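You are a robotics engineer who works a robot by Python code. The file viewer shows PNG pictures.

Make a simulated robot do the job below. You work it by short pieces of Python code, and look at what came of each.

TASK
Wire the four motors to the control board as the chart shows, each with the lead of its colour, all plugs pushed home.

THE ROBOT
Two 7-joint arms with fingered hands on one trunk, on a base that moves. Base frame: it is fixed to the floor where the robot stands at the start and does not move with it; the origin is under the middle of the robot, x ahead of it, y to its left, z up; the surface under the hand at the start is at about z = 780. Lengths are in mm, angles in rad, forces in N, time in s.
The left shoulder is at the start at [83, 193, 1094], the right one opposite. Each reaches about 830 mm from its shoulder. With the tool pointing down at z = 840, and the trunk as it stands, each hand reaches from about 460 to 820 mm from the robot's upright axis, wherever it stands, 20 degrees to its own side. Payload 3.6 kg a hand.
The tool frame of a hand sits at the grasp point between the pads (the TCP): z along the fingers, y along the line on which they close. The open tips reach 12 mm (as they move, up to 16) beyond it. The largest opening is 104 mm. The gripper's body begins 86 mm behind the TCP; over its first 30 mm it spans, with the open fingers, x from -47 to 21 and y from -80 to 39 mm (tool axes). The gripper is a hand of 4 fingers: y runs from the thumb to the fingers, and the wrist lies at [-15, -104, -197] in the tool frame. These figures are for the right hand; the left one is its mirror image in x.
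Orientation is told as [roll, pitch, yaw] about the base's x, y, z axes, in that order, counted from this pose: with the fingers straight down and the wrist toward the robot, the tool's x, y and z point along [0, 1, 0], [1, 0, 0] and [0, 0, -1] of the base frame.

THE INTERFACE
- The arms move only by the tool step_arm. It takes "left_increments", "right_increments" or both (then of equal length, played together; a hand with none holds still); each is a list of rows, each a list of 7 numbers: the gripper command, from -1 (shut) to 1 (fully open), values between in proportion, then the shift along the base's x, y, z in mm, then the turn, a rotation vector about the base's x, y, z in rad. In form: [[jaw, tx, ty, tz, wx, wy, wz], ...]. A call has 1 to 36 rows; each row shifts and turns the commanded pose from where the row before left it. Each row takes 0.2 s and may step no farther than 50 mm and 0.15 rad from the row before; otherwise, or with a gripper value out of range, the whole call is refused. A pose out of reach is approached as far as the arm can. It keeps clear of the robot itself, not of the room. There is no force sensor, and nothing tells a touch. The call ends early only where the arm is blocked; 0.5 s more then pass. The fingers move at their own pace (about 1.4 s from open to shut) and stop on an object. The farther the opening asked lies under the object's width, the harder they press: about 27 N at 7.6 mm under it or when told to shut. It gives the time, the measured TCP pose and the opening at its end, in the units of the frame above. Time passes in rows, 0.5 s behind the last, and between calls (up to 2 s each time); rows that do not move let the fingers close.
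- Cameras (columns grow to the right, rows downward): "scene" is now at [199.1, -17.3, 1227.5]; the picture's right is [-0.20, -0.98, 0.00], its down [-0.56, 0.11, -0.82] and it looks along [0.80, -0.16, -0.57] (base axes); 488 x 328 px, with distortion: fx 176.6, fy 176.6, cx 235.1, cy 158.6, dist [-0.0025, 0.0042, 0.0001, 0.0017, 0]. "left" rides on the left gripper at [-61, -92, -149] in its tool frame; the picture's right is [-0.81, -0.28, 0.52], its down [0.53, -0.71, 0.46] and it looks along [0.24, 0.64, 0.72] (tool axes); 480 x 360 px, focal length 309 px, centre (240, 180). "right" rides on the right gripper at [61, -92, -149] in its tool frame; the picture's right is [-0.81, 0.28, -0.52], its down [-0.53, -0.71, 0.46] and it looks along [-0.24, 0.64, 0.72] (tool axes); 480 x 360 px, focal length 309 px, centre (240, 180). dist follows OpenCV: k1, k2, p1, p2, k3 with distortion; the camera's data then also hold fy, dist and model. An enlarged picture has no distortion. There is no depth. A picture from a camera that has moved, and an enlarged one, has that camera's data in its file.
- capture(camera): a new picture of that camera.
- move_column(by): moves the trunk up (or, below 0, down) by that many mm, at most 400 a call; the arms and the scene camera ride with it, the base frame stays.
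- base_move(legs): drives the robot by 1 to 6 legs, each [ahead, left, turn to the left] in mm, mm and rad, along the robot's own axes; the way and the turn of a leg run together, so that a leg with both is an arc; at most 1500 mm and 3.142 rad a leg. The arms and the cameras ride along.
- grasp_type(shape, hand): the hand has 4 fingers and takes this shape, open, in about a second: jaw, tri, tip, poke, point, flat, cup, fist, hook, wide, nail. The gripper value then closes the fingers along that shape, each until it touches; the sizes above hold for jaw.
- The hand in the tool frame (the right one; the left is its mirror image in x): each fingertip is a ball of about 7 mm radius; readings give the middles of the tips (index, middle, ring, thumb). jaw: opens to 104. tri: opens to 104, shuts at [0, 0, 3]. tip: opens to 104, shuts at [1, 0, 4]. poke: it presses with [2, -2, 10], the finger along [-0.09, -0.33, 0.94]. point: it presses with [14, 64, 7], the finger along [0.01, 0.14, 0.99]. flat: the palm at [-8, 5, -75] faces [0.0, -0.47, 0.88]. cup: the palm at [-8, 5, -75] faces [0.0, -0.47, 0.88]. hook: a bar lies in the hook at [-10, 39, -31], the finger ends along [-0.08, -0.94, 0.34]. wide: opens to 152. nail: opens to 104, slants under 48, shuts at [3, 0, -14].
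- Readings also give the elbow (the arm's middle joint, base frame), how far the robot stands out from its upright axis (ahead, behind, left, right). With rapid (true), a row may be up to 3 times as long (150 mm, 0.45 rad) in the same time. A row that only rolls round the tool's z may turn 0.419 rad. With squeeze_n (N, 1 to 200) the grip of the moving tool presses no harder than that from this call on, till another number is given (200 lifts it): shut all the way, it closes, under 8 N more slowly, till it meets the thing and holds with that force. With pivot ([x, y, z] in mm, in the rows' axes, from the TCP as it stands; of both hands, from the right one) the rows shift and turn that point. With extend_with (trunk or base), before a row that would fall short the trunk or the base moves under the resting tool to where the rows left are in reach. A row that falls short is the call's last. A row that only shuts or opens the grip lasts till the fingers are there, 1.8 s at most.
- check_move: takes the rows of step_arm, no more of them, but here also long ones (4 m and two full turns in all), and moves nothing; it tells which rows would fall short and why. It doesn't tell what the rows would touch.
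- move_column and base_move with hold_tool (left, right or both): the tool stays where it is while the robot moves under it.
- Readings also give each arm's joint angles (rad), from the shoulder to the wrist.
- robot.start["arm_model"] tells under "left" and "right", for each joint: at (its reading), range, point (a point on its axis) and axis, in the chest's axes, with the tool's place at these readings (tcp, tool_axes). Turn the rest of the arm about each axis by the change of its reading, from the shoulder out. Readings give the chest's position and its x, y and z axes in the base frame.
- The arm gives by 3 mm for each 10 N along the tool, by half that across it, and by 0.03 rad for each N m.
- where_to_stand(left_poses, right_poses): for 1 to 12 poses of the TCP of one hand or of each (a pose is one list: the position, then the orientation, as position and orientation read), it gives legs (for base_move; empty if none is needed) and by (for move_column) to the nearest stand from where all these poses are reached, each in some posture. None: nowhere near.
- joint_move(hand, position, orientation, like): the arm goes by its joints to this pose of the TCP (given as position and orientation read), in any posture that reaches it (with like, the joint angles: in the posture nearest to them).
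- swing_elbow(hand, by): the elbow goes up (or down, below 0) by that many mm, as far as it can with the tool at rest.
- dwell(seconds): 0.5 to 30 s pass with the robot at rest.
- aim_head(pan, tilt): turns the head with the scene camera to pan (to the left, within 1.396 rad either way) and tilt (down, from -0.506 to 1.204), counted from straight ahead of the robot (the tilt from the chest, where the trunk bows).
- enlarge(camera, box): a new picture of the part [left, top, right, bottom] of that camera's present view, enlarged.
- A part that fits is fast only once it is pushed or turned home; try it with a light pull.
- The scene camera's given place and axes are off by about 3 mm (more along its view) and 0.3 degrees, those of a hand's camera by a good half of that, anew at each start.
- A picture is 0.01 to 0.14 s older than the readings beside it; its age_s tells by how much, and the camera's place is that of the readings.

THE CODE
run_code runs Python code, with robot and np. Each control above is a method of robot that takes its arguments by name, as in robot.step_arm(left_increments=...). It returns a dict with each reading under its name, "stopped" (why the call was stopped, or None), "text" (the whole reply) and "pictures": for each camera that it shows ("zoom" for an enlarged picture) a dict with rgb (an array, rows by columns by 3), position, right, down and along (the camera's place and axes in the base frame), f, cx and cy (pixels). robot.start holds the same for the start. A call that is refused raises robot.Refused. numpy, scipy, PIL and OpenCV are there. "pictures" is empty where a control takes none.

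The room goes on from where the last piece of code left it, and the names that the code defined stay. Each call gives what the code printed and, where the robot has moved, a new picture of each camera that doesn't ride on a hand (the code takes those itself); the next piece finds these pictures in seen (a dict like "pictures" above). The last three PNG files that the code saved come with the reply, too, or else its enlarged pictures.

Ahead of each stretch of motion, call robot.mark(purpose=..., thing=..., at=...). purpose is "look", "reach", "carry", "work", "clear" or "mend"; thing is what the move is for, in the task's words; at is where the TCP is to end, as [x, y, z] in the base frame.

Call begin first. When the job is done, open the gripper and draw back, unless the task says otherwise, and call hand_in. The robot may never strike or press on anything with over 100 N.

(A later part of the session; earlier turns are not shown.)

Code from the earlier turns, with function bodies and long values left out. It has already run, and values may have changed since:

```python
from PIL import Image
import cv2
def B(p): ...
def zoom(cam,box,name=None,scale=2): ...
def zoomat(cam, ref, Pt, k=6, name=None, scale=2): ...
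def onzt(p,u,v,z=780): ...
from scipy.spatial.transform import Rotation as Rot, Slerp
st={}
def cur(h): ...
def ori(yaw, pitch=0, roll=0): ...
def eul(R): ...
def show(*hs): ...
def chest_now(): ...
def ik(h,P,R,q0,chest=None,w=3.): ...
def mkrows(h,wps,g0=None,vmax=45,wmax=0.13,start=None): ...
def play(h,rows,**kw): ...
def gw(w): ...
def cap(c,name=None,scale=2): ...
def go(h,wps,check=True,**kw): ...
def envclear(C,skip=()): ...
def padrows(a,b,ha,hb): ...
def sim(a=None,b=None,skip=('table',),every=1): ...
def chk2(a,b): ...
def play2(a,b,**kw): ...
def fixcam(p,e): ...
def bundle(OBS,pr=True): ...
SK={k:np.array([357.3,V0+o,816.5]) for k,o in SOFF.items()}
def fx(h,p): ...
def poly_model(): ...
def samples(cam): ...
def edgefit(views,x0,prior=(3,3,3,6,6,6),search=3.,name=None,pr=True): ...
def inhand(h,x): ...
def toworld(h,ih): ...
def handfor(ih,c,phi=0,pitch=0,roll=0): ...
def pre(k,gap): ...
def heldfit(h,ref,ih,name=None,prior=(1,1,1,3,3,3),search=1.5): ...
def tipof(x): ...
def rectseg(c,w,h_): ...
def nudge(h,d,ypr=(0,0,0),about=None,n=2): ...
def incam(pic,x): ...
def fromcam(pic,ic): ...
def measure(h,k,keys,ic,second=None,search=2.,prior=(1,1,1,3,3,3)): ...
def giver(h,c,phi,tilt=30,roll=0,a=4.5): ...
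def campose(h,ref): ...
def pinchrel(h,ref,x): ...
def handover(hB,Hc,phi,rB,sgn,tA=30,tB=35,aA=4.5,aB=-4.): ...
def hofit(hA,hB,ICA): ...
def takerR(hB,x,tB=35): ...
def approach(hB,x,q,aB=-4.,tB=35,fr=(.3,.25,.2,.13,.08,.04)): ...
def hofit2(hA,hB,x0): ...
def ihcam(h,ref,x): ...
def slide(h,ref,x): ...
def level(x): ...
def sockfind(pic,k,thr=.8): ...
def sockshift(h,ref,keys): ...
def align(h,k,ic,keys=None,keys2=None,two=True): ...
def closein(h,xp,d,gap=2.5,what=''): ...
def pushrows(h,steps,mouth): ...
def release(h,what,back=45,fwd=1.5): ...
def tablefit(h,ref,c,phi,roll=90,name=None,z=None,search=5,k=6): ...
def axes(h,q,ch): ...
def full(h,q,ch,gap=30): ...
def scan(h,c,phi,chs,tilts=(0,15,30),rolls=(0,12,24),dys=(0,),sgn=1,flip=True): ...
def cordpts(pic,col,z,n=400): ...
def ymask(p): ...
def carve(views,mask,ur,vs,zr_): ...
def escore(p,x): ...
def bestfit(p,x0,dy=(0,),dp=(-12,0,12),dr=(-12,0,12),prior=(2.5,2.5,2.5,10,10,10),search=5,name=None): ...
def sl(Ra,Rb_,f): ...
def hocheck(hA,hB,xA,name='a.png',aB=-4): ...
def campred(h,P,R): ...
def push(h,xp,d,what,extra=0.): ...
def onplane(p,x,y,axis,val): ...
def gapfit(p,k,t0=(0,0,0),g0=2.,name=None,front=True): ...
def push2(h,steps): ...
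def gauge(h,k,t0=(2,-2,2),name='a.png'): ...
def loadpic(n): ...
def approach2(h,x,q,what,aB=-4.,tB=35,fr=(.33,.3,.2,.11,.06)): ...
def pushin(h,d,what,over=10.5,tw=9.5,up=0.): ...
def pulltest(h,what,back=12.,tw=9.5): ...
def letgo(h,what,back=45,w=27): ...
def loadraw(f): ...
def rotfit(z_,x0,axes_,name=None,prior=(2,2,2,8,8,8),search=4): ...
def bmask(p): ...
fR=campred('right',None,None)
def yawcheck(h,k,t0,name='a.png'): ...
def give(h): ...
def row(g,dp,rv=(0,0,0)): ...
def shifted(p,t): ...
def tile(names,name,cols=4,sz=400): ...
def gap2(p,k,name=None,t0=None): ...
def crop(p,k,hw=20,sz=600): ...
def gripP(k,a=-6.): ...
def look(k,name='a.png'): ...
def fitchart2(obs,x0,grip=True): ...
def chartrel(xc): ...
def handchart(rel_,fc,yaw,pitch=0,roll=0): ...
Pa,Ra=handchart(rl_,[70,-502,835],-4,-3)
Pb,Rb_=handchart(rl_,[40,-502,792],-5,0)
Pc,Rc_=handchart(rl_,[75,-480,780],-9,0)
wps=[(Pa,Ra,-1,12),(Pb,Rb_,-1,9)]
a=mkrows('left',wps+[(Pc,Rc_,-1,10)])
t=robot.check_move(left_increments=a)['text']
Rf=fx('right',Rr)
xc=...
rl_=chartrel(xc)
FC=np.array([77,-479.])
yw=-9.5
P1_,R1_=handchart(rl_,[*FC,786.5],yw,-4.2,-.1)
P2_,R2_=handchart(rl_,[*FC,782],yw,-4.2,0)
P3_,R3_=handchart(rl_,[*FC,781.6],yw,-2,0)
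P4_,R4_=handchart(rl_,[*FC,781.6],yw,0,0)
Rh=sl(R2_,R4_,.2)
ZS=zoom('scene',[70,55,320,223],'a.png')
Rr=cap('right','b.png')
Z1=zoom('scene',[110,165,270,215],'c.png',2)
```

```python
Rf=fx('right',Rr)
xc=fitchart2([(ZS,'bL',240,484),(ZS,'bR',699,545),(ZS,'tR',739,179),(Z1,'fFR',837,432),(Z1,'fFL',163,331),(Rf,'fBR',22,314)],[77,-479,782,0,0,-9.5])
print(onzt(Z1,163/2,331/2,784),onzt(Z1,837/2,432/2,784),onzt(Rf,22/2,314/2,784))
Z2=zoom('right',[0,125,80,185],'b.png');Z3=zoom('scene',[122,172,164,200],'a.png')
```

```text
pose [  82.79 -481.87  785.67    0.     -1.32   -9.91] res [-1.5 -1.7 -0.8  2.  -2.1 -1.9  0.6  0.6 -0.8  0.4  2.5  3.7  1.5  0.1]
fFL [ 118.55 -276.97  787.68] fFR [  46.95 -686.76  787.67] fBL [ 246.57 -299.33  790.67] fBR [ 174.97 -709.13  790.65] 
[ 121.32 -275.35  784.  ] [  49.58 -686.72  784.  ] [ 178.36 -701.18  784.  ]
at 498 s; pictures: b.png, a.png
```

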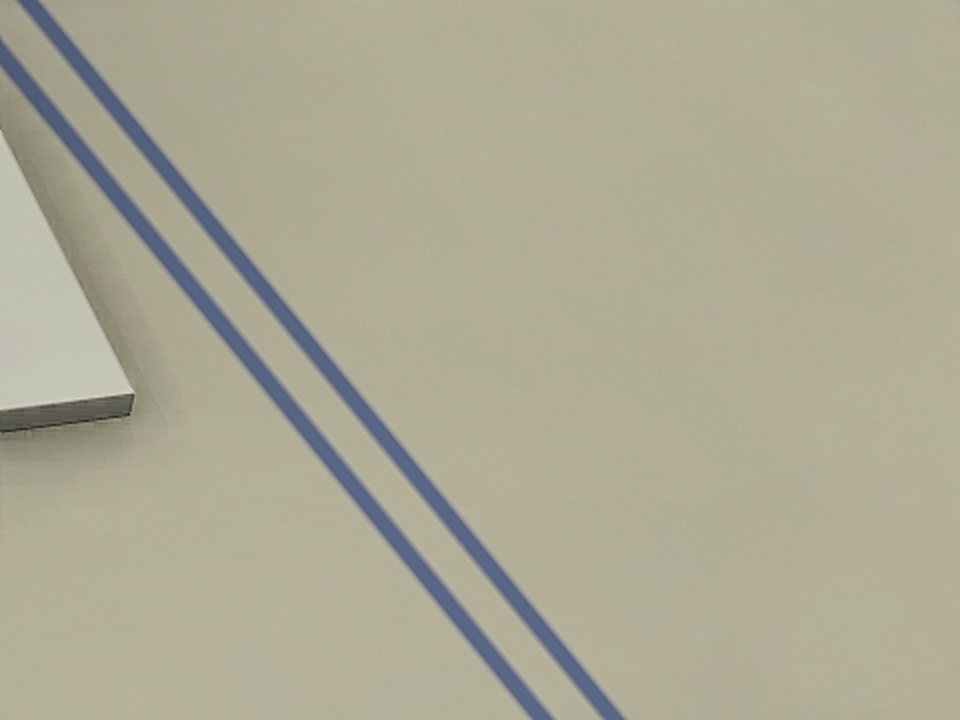

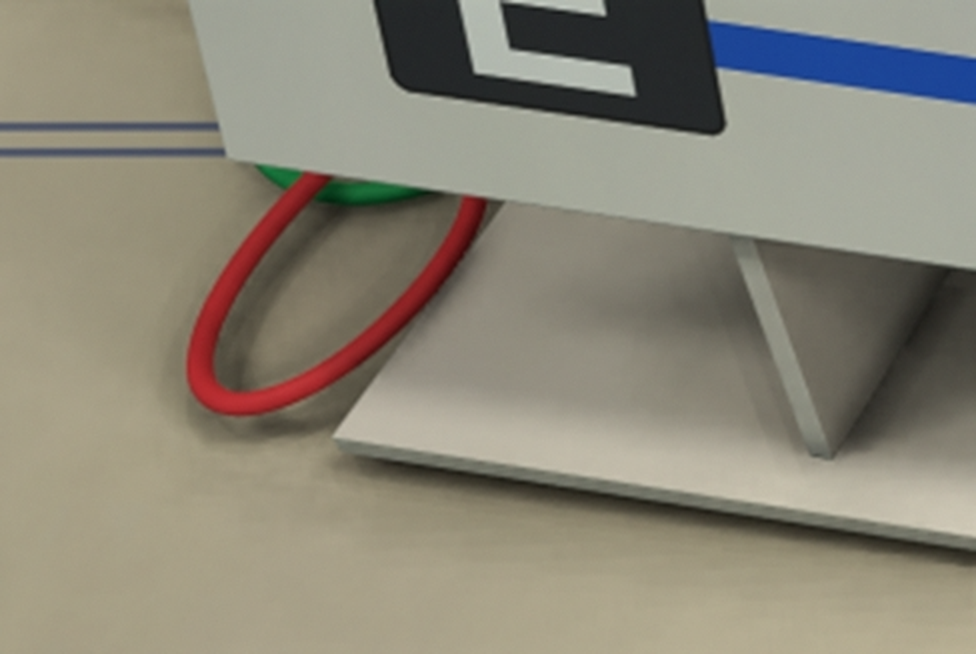

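```python
pR,RR0=cur('right')
for P,R in (([230,-900,1000],ori(50,-15,0)),([250,-880,990],ori(60,-20,0)),([260,-860,1000],ori(60,-15,0))):
    P=np.array(P,float);print(P,[fR(P,R,np.array(x,float)) for x in([178,-701,780],[205,-455,780],[240,-300,780],[345,-400,816],[345,-66,816])])
    q,e1,e2=ik('right',P,R,np.array(st['right_joint angles']),chest_now());print('   ',q,round(e1,1),envclear(full('right',q,chest_now(),40),skip=('table','chart')))
```

```text
[ 230. -900. 1000.] [array([ 22., 192., 433.]), array([ 28.,  68., 616.]), array([ 42.,  23., 754.]), array([116.,  57., 680.]), array([ 83., -25., 974.])]
    [ 1.61  0.65 -0.72  0.91  1.62 -1.19 -0.9 ] 0.0 [(206.9, 'plateZ', 0), (218.3, 'motZ', 0), (219.4, 'pulZ', 0)]
[ 250. -880.  990.] [array([ 25., 210., 418.]), array([ 58.,  98., 609.]), array([ 79.,  62., 748.]), array([143.,  94., 670.]), array([125.,  27., 970.])]
    [ 1.8   0.4  -0.6   0.27  1.64 -1.34 -1.41] 0.2 [(180.1, 'plateZ', 0), (193.2, 'pulZ', 0), (193.6, 'motZ', 0)]
[ 260. -860. 1000.] [array([ 23., 213., 416.]), array([ 61.,  89., 595.]), array([ 84.,  49., 731.]), array([148.,  84., 651.]), array([133.,   8., 947.])]
    [ 1.88  0.33 -0.66  0.2   1.58 -1.33 -1.35] 3.1 [(168.0, 'plateZ', 0), (183.3, 'pulZ', 0), (186.6, 'motZ', 0)]
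at 498 s; pictures: none, as the robot has not moved
```

```python
PRl=np.array([215,-910,995.]);RRl=ori(56,-20,0);print([fR(PRl,RRl,np.array(x,float)) for x in([178,-701,780],[205,-455,780],[240,-300,780],[345,-400,816])])
b=mkrows('right',[(PRl,RRl,gw(40),25)]);a=[row(-1,[0,-1,1.7])]*2;a,b=padrows(a,b,'left','right');sim(a,b)
if chk2(a,b):
    robot.mark(purpose='look',thing='leads behind the wiring chart',at=list(B(PRl)))
    play2(a,b);give('left');Rr=cap('right','a.png');zoomat('right',Rr,[215,-450,785],4,'b.png');zoomat('right',Rr,[225,-300,785],6,'c.png')
```

```text
[array([ 46., 198., 442.]), array([ 60.,  92., 635.]), array([ 74.,  56., 777.]), array([139.,  86., 704.])]
sim 5 {'pair': (364.2, (6, 4), 4), 'left': (279.5, 'plateE', 4, 0), 'right': (223.6, 'plateZ', 0, 4)} ikerr {'left': np.float64(0.0), 'right': np.float64(0.0)}
    left [ 1.92  0.41 -0.94  1.15  1.09 -1.75  0.35] elb [ -91. -349. 1186.]
    right [ 1.57  0.69 -0.69  0.87  1.78 -1.23 -1.09] elb [ -150. -1022.  1109.]
reach ok
give [ 0.3  1.6 -0.7]
at 500 s; pictures: scene, a.png, b.png, c.png
```

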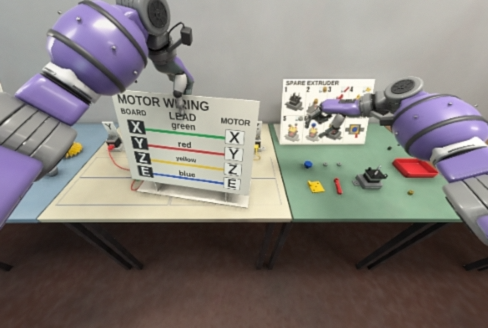

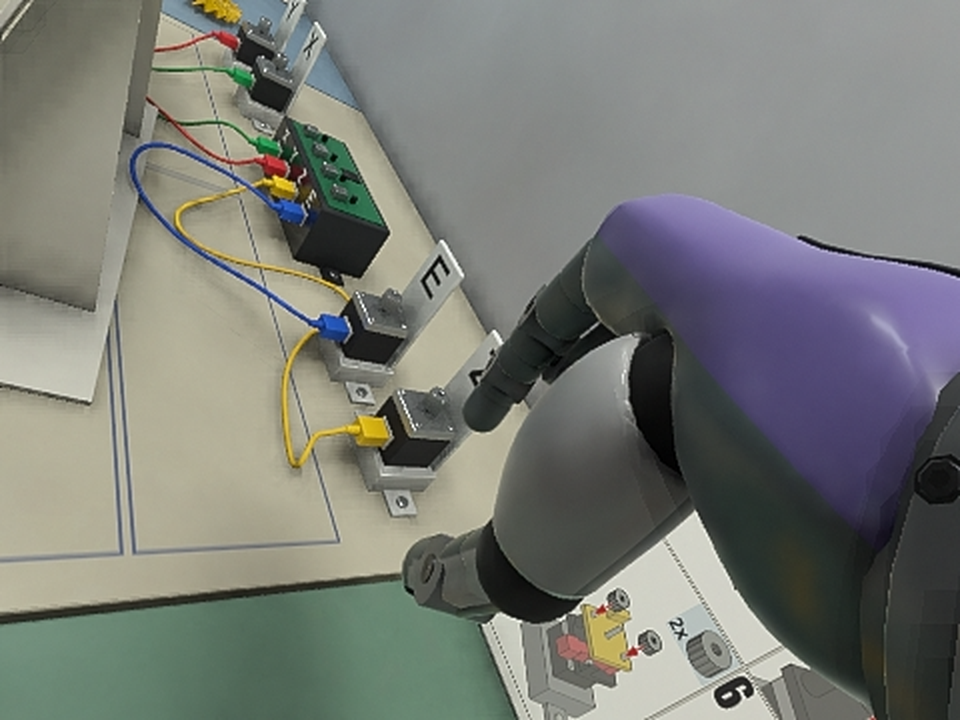

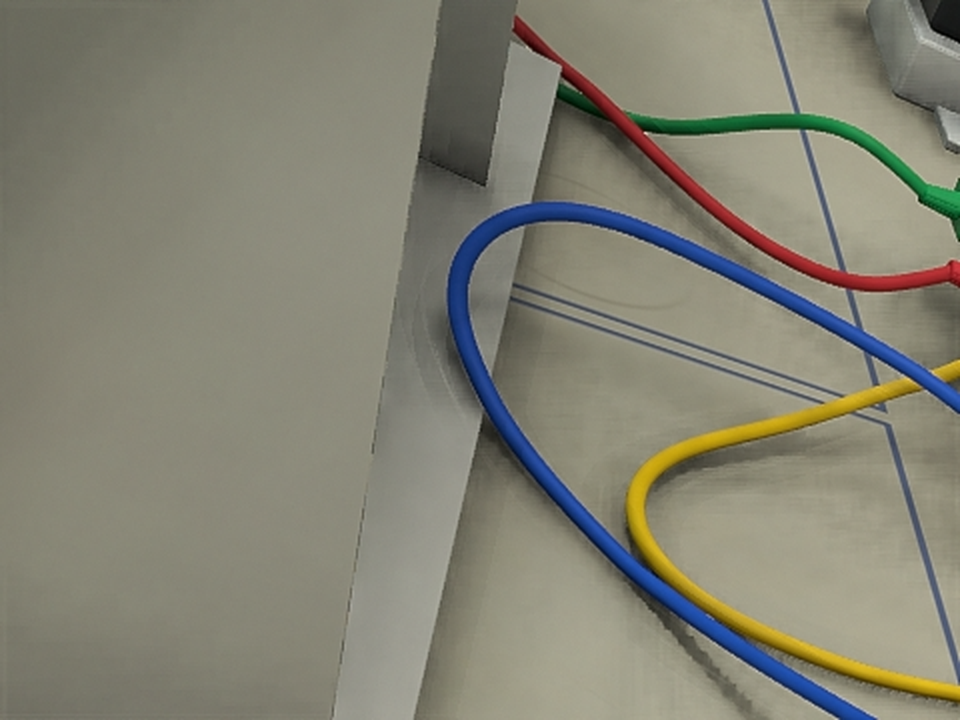

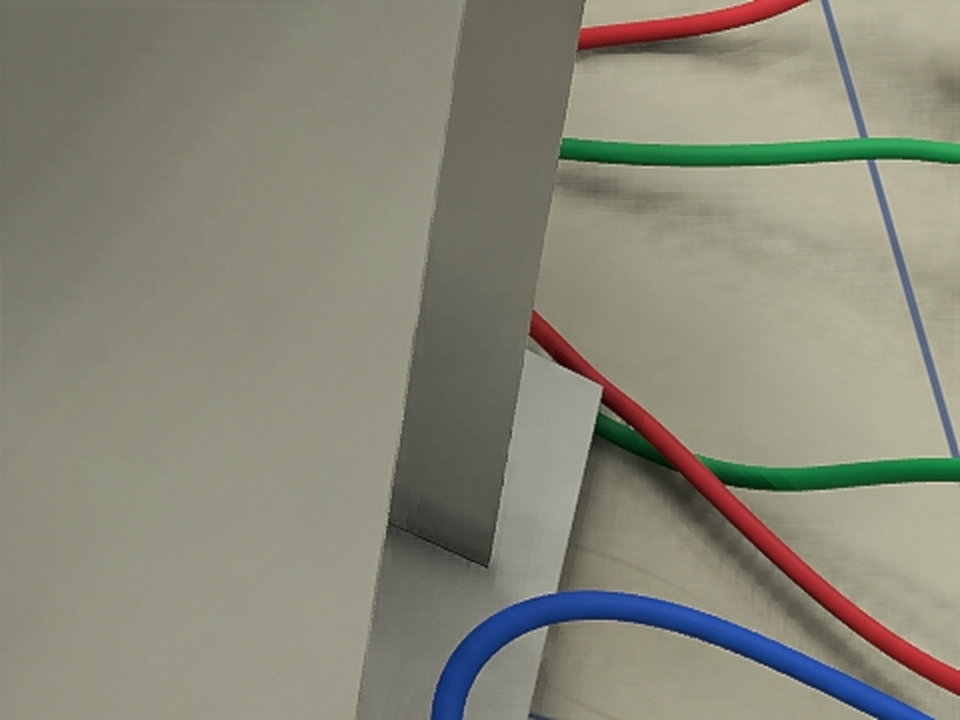

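```python
rl2=chartrel(xc);print(rl2[0]);pL,RL=cur('left');yw=-9.9;ya=np.array([np.sin(np.radians(9.9)),np.cos(np.radians(9.9))])
F0=np.array([83,-482.]);F1=F0-27*ya
W=[handchart(rl2,[*F0,786],yw,-4.2)[0],handchart(rl2,[*F1,785.5],yw,-4.2)[0],handchart(rl2,[*F1,782],yw,-4.2)[0],handchart(rl2,[*F1,782],yw,0)[0]];print(np.round(W,1),pL)
robot.mark(purpose='mend',thing='wiring chart, off the green lead',at=list(B(handchart(rl2,[*F0,782],yw,0)[0])))
go('left',[(W[0],None,-1,8),(W[1],None,-1,10),(W[2],None,-1,4),(W[3],None,-1,7)]);show('left');give('left')
Rr=cap('right');zoomat('right',Rr,[225,-300,785],6,'a.png');Z1=zoom('scene',[110,165,270,215],'b.png',2);Z3=zoom('scene',[122,172,164,200],'c.png')
```

```text
[ 96.61  -0.5  300.19]
[[ 156.2 -495.3 1092.5]
 [ 151.5 -521.9 1092. ]
 [ 151.5 -521.9 1088.5]
 [ 173.4 -525.7 1082.2]] [ 171.05 -497.81 1088.  ]
left p [ 172.7  -525.04 1087.2 ] ypr [-12.61  18.11  -0.17] w 0.1 q [1.918, 0.353, -0.944, 1.119, 1.063, -1.744, 0.386] elb [ -85.26 -368.95 1183.7 ]
base [-451.52 -644.75] -0.005 chest [-405.19 -643.37 1206.6 ] pitch 0.404 stopped None t 502.3
give [ 0.3  0.6 -6.4]
at 502 s; pictures: scene, a.png, b.png, c.png
```

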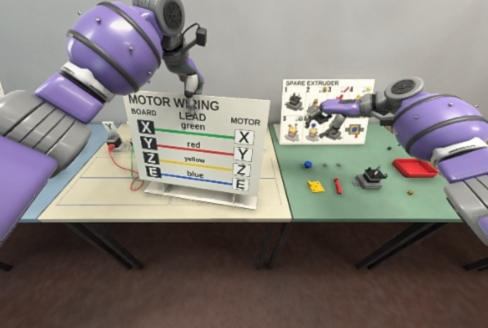

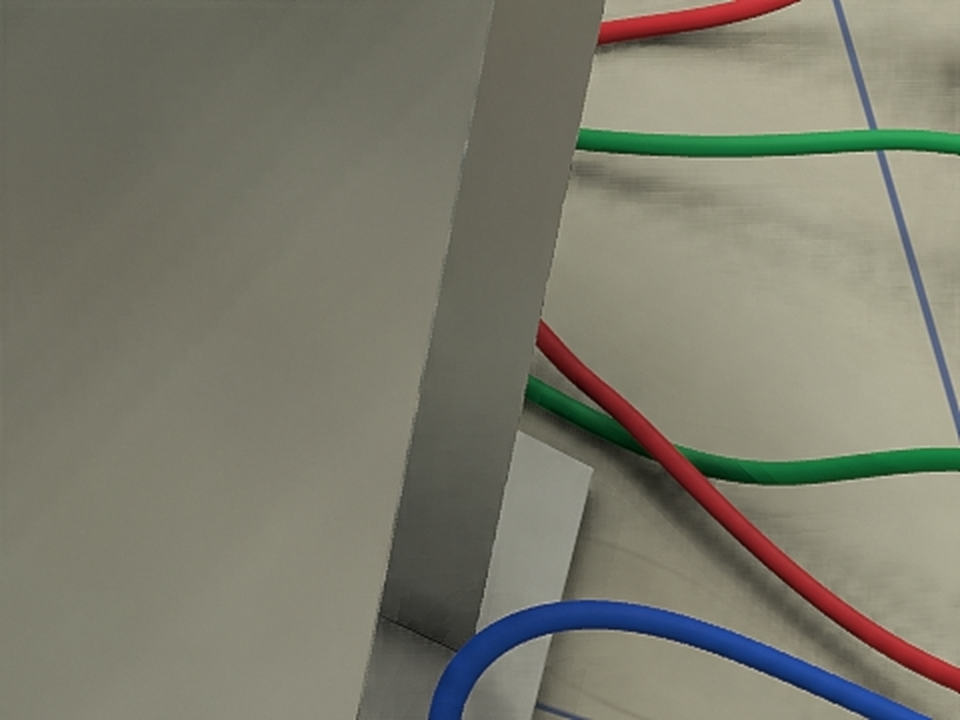

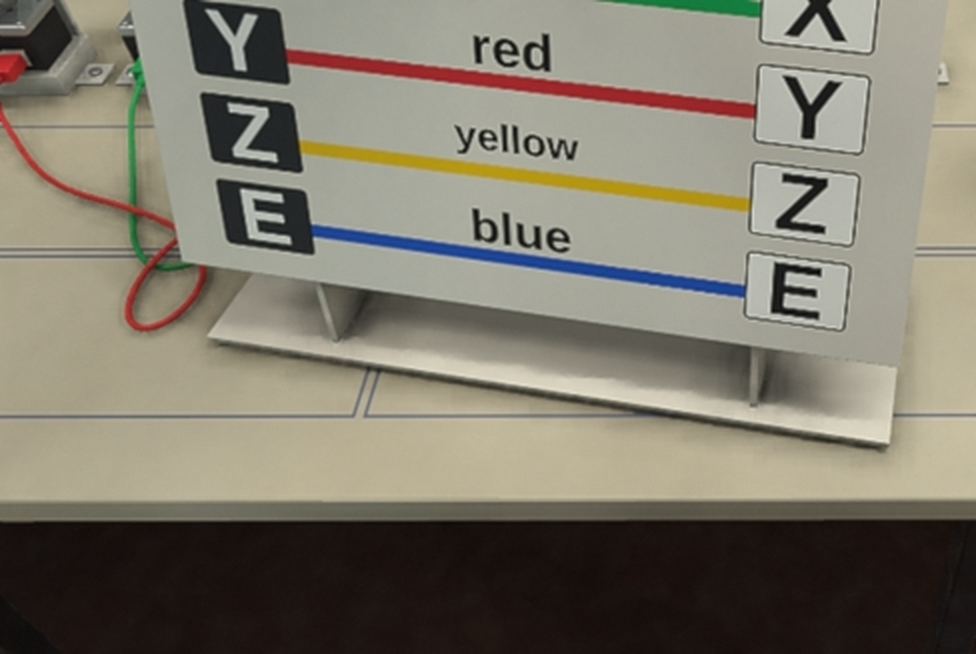

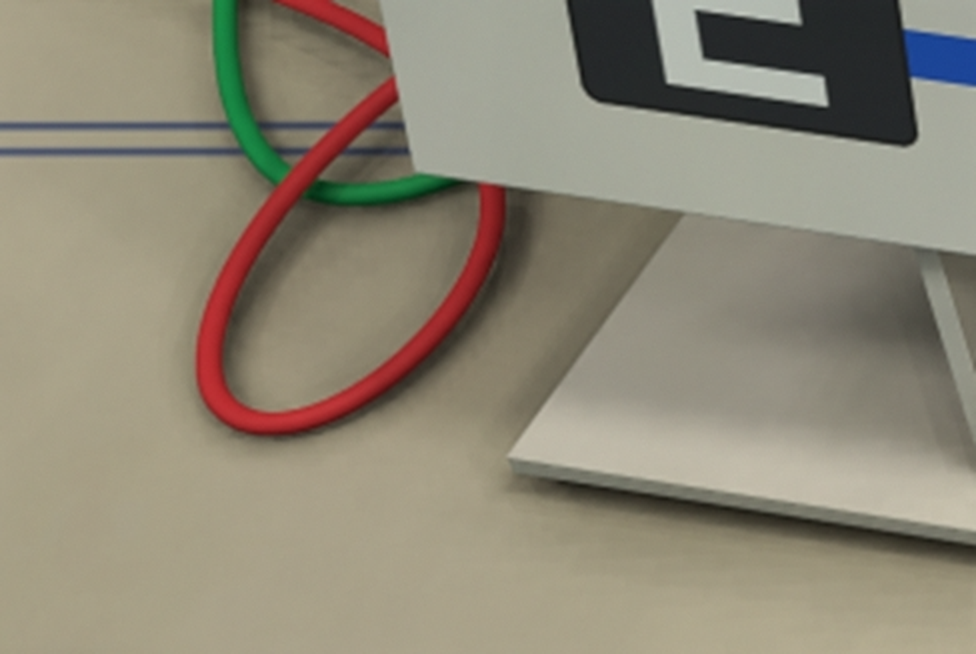

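```python
play('left',[row(-1,[-3.5,.6,2.8])]*2);show('left');give('left')
Rr=cap('right');zoomat('right',Rr,[175,-725,783],6,'a.png');Z1=zoom('scene',[110,165,270,215],'b.png',2);Z3=zoom('scene',[122,172,164,200],'c.png')
```

```text
left p [ 164.62 -523.42 1088.  ] ypr [-12.55  18.28  -0.11] w 0.1 q [1.906, 0.374, -0.939, 1.173, 1.068, -1.763, 0.41] elb [ -87.7  -360.39 1179.8 ]
base [-451.48 -644.85] -0.005 chest [-403.77 -642.62 1205.2 ] pitch 0.405 stopped None t 503.0
give [ 1.3  0.5 -1.2]
at 503 s; pictures: scene, a.png, b.png, c.png
```

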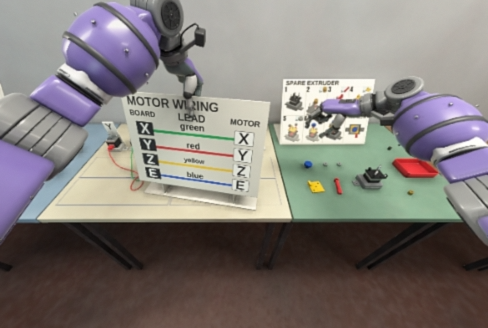

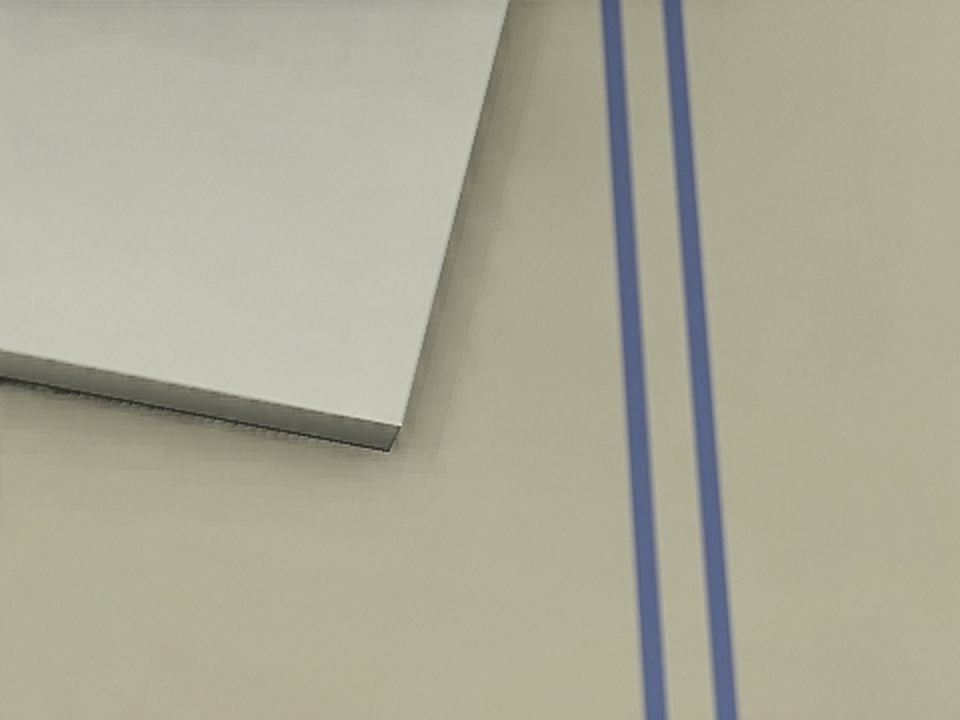

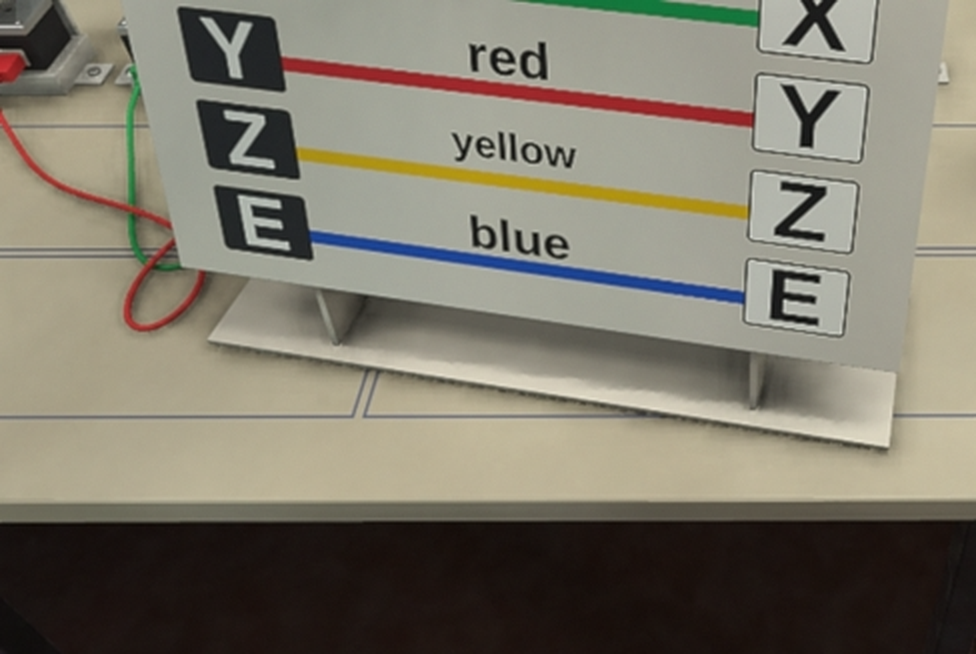

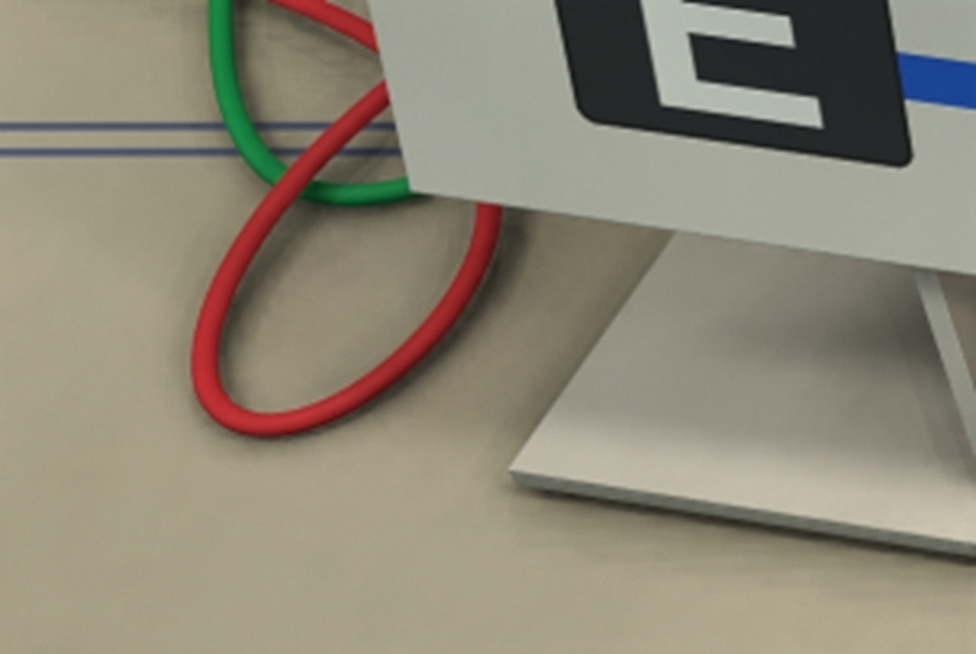

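```python
p,R=cur('left');robot.mark(purpose='carry',thing='wiring chart (back to its place)',at=list(B(p+np.r_[32*ya,0])))
play('left',[row(-1,np.r_[s*ya,dz]) for s,dz in((4,.4),(6,0),(7,0),(7,0),(5,0),(3,0))]);show('left');give('left')
Rr=cap('right');zoomat('right',Rr,[225,-300,785],6,'a.png');Z1=zoom('scene',[110,165,270,215],'b.png',2);Z3=zoom('scene',[118,172,160,200],'c.png')
```

```text
left p [ 171.55 -491.88 1087.2 ] ypr [-12.55  18.22  -0.17] w 0.1 q [1.927, 0.429, -0.956, 1.148, 1.103, -1.74, 0.351] elb [ -93.14 -342.99 1182.4 ]
base [-451.52 -644.75] -0.005 chest [-403.13 -643.32 1202.8 ] pitch 0.408 stopped None t 504.4
give [-0.4 -0.1  0.1]
at 504 s; pictures: scene, a.png, b.png, c.png
```

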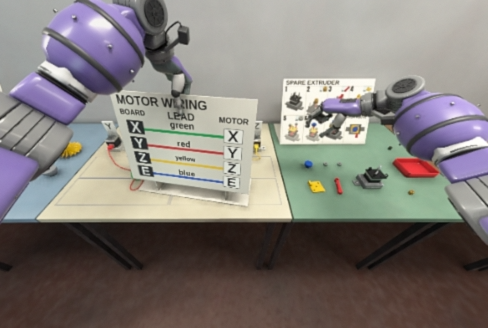

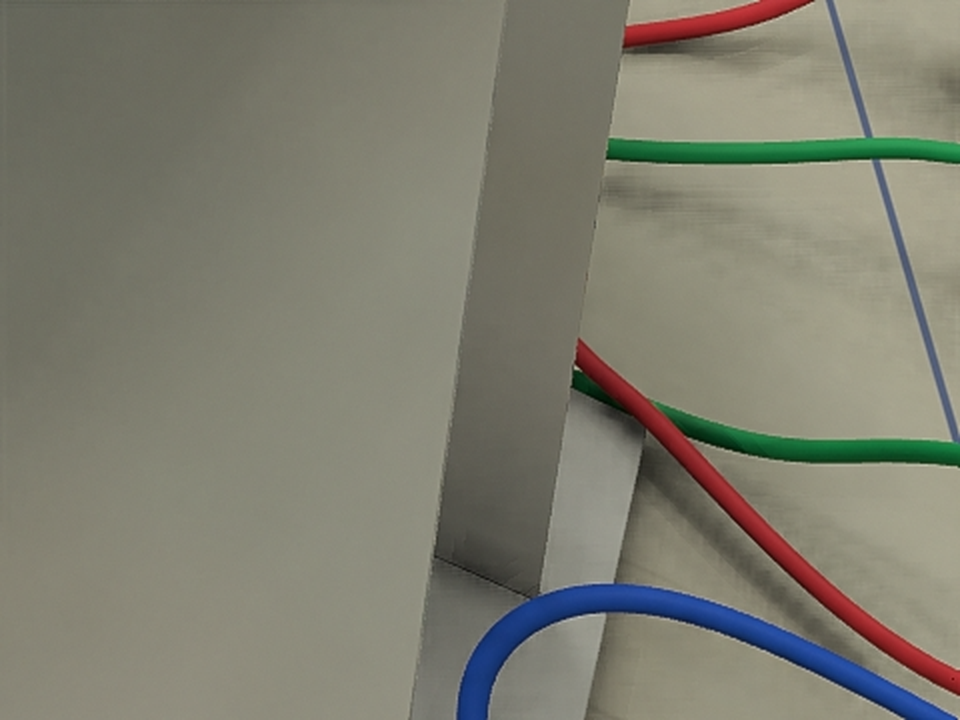

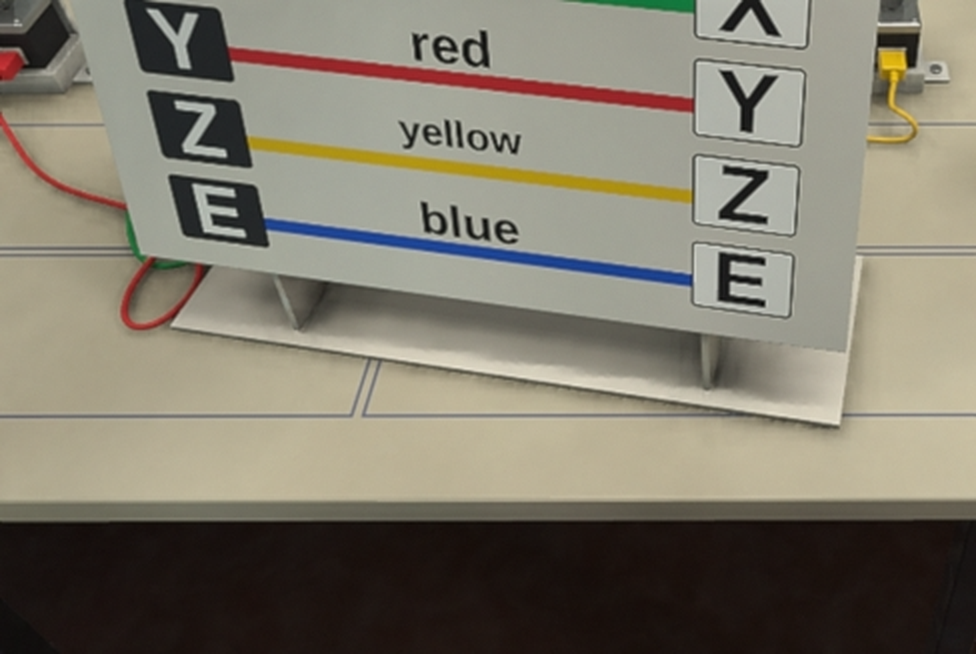

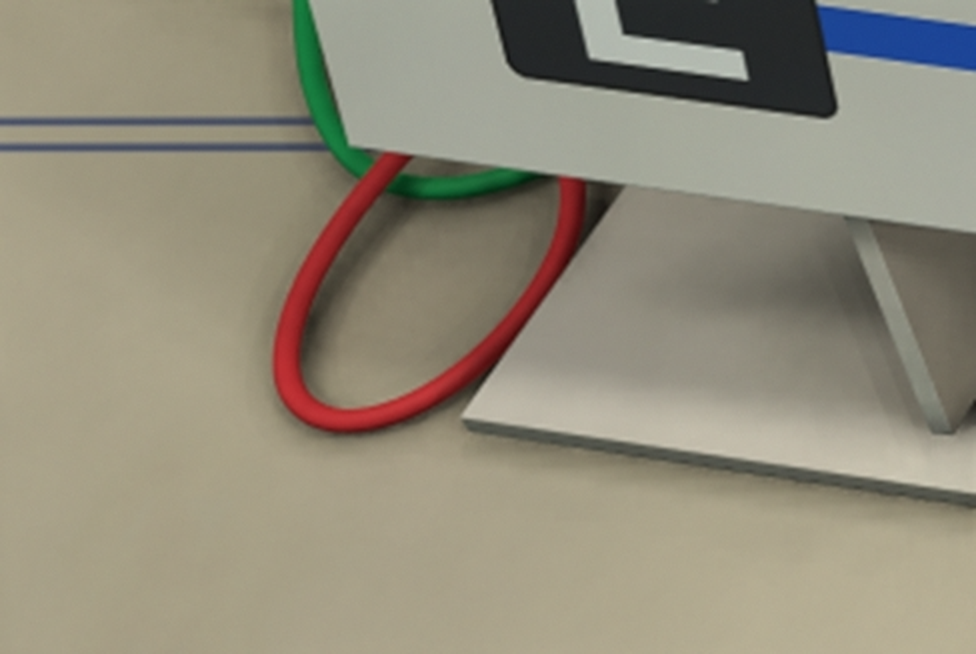

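```python
p,R=cur('left');Pe=np.array([60,-440,1175.])
wps=[(p+[12,-2,48],ori(-11,10),gw(56),17),(p+[4,0,85],ori(-9,3),gw(64),20),(Pe,ori(-5,-8),gw(80),35)]
a=[[gw(50),0,0,0,0,0,0]];b=mkrows('left',wps,g0=gw(50));t=robot.check_move(left_increments=a+b)['text'];print(t[:80])
if 'short' not in t:
    robot.mark(purpose='clear',thing='wiring chart',at=list(B(Pe)))
    play('left',a+b);show()
    ZS=zoom('scene',[70,55,320,223],'a.png');Z1=zoom('scene',[110,165,270,215],'b.png',2);Rr=cap('right');zoomat('right',Rr,[225,-300,785],6,'c.png')
```

```text
every row is in reach
left fingertips at the last pose, as now bent (base frame)
left p [  57.83 -443.37 1173.2 ] ypr [-5.1  -8.14 -0.17] w 81.0 q [1.782, 0.902, -0.695, 2.086, 1.103, -1.758, 0.803] elb [-176.57 -220.14 1172.7 ]
right p [ 217.29 -909.43  994.1 ] ypr [ 56.15 -20.05  -0.  ] w 38.1 q [1.581, 0.686, -0.696, 0.853, 1.789, -1.234, -1.1] elb [ -147.59 -1016.21  1108.3 ]
base [-451.52 -644.75] -0.005 chest [-404.28 -642.96 1205.8 ] pitch 0.405 stopped None t 508.1
at 508 s; pictures: scene, a.png, b.png, c.png
```

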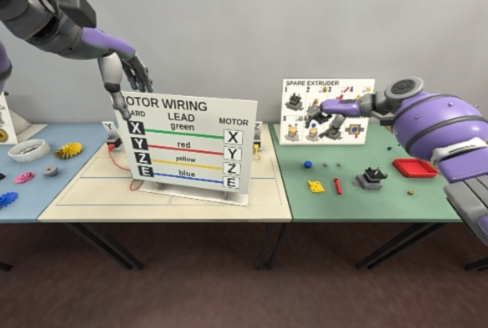

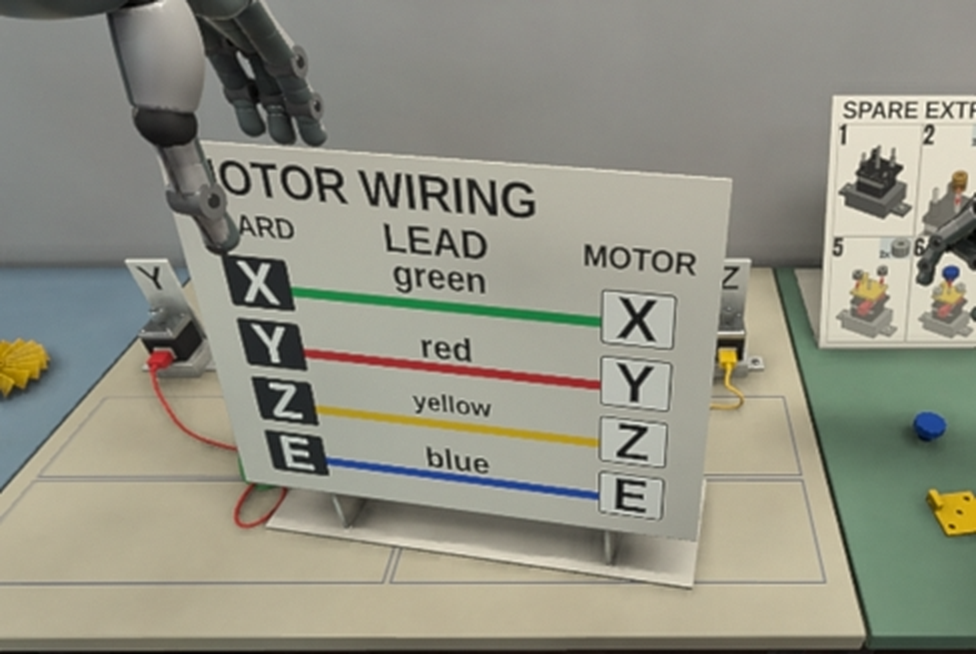

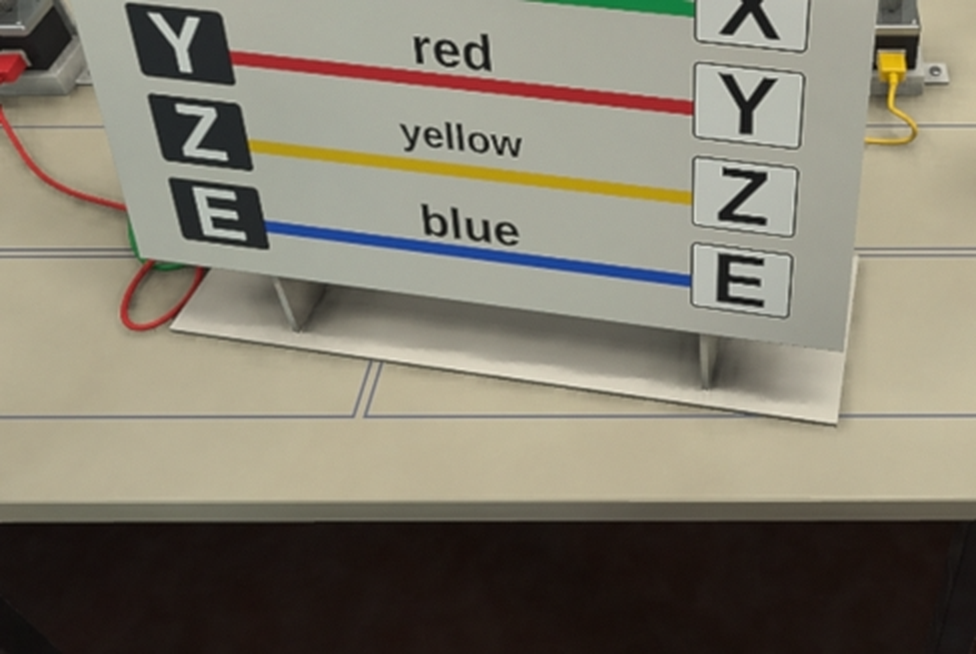

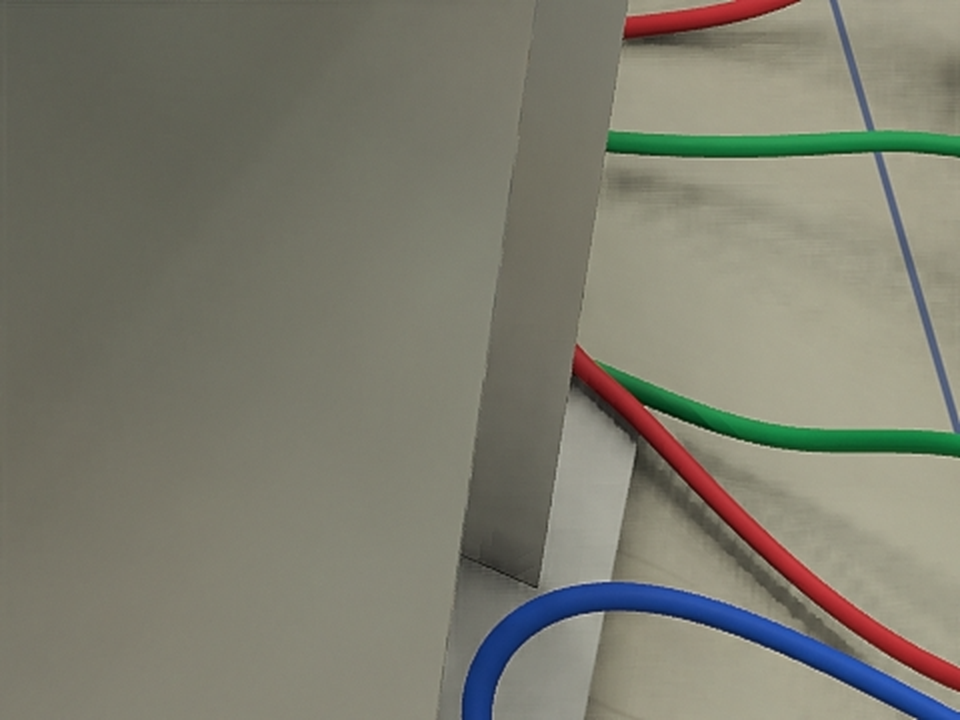

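```python
FL,FR=onzt(Z1,171/2,327/2,784),onzt(Z1,836/2,421/2,784);fc=(FL+FR)/2;dv=FL-FR;yw=-np.degrees(np.arctan2(dv[0],dv[1]))
print('front centre',fc,'yaw',yw,'shift from start',fc[:2]-[104.5,-461],np.linalg.norm(fc[:2]-[104.5,-461]))
cn=fc[:2]+65*np.array([np.cos(np.radians(yw)),np.sin(np.radians(yw))]);print('centre shift',np.linalg.norm(cn-[167.5,-477]))
ims=[]
for k in('bX','bY','bZ','bE','mX','mY','mZ','mE'):
    z_=zoomat('right',Rr,SK[k]-[5,0,0],6);im=crop(z_,k,hw=26,sz=400);cv2.putText(im,k,(5,22),0,.8,(255,255,255),2);ims.append(im)
    try:print(k,[float(v) for v in gap3(z_,k)[:3]])
    except Exception as e:print(k,'-')
Image.fromarray(np.vstack([np.hstack(ims[:4]),np.hstack(ims[4:])])).save('a.png')
zoom('right',[70,0,250,135],'b.png');cap('scene','c.png');
```

```text
front centre [  90.88 -482.75  784.  ] yaw -9.417206518038538 shift from start [-13.62 -21.75] 25.65865846853589
centre shift 20.602536151848344
bX [0.56, 0.5, -1.0]
bY [0.66, -1.5, -0.8]
bZ [0.04, -1.9, -0.2]
bE [0.46, 3.1, 0.0]
mX [0.34, 1.3, 0.9]
<string>:15: RuntimeWarning: Mean of empty slice.
numpy/_core/_methods.py:136: RuntimeWarning: invalid value encountered in divide
  ret = um.true_divide(
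<string>:16: RuntimeWarning: Mean of empty slice.
mY [-0.01, 1.9, 16.5]
mZ [0.17, -2.4, -0.4]
mE [0.47, 0.3, -1.0]
at 508 s; pictures: a.png, b.png, c.png
```

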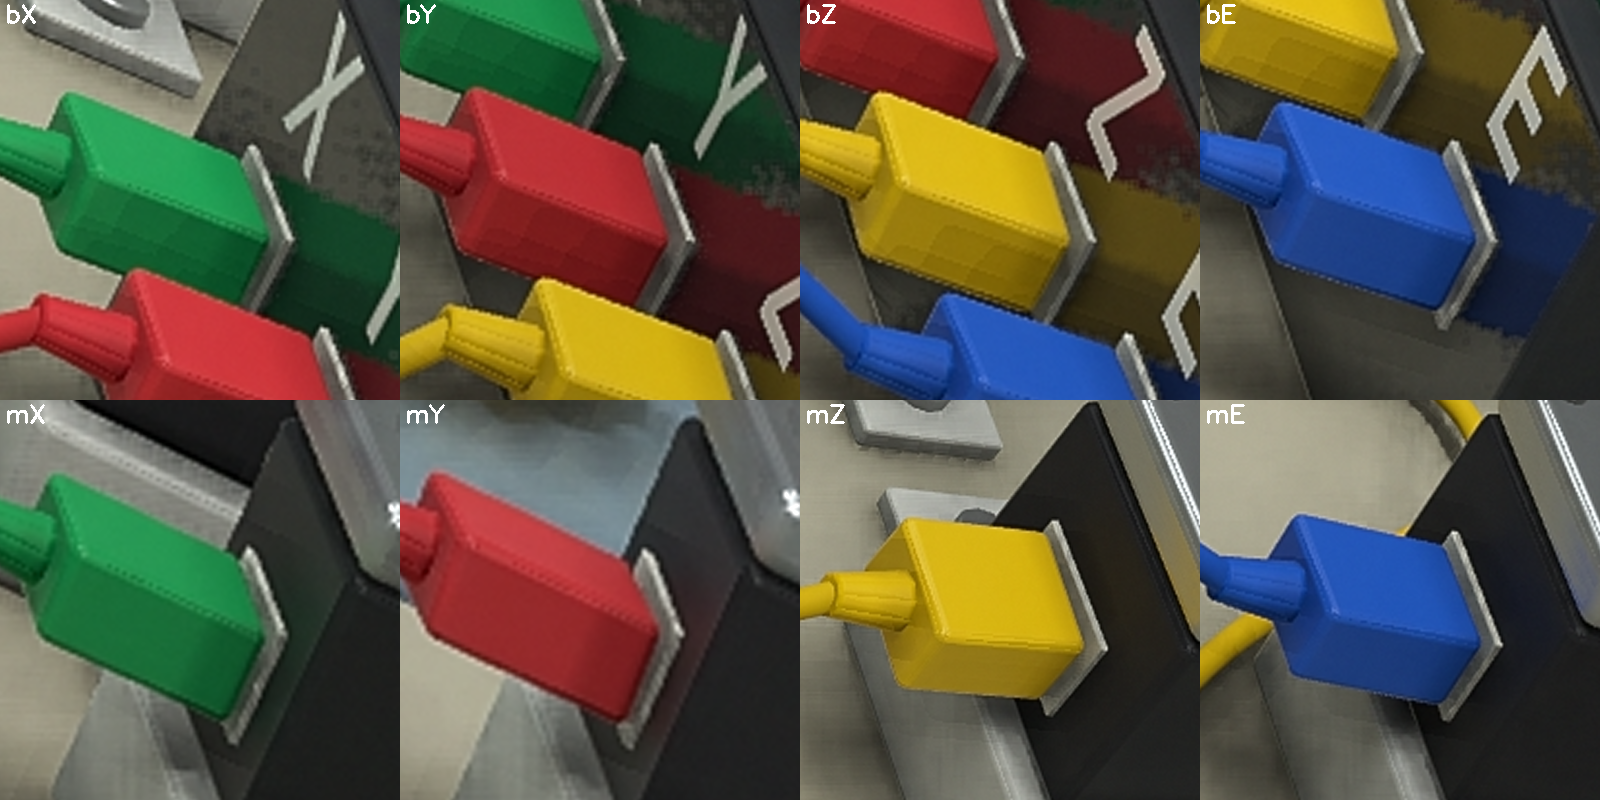

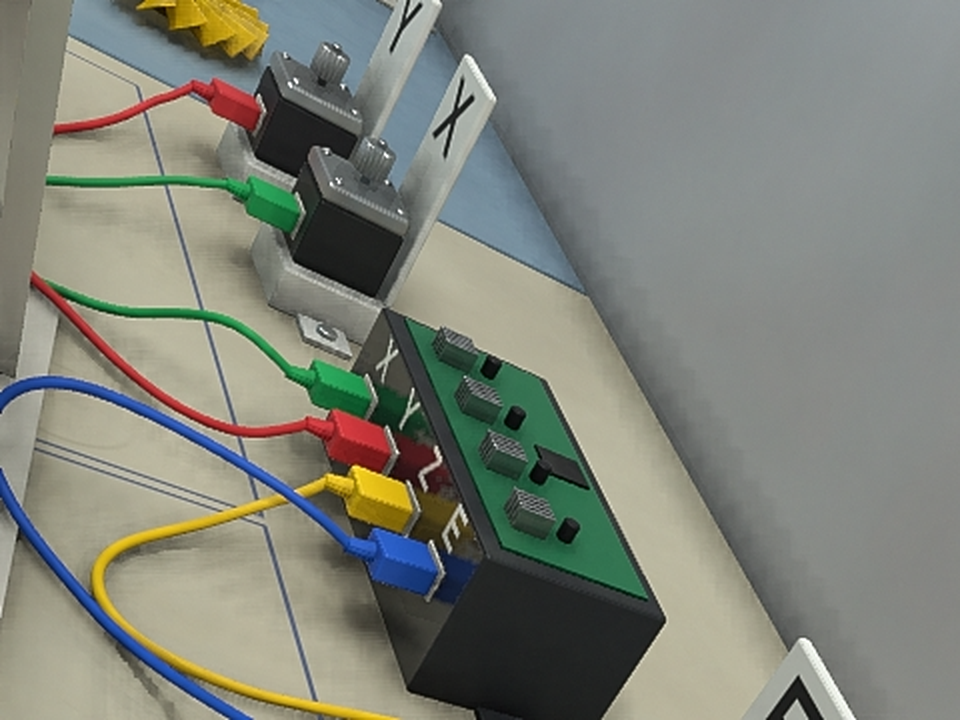

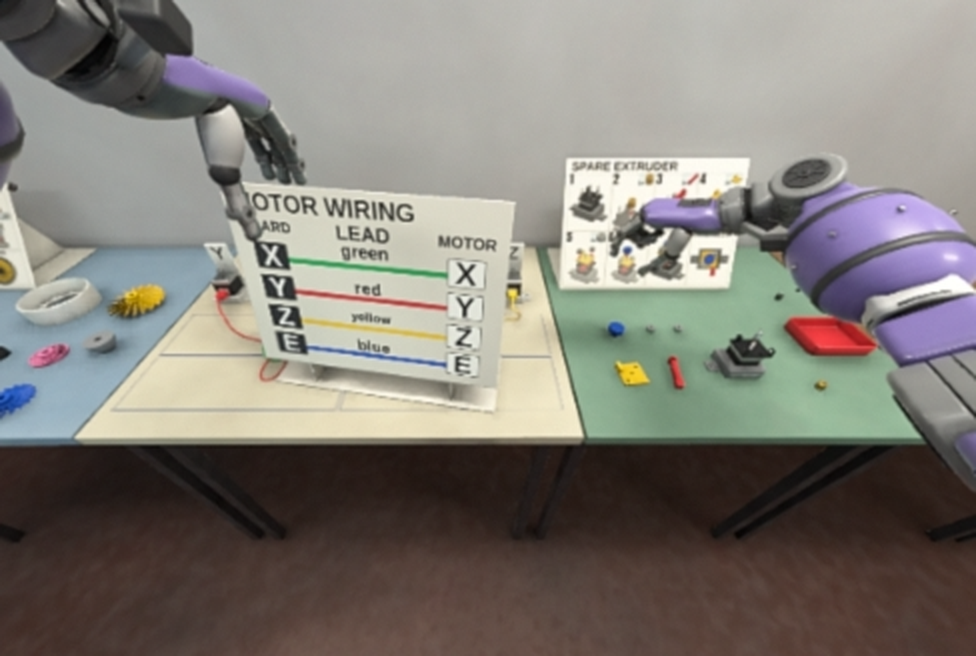

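Request:
hand_in()

```text
Handed in.
```

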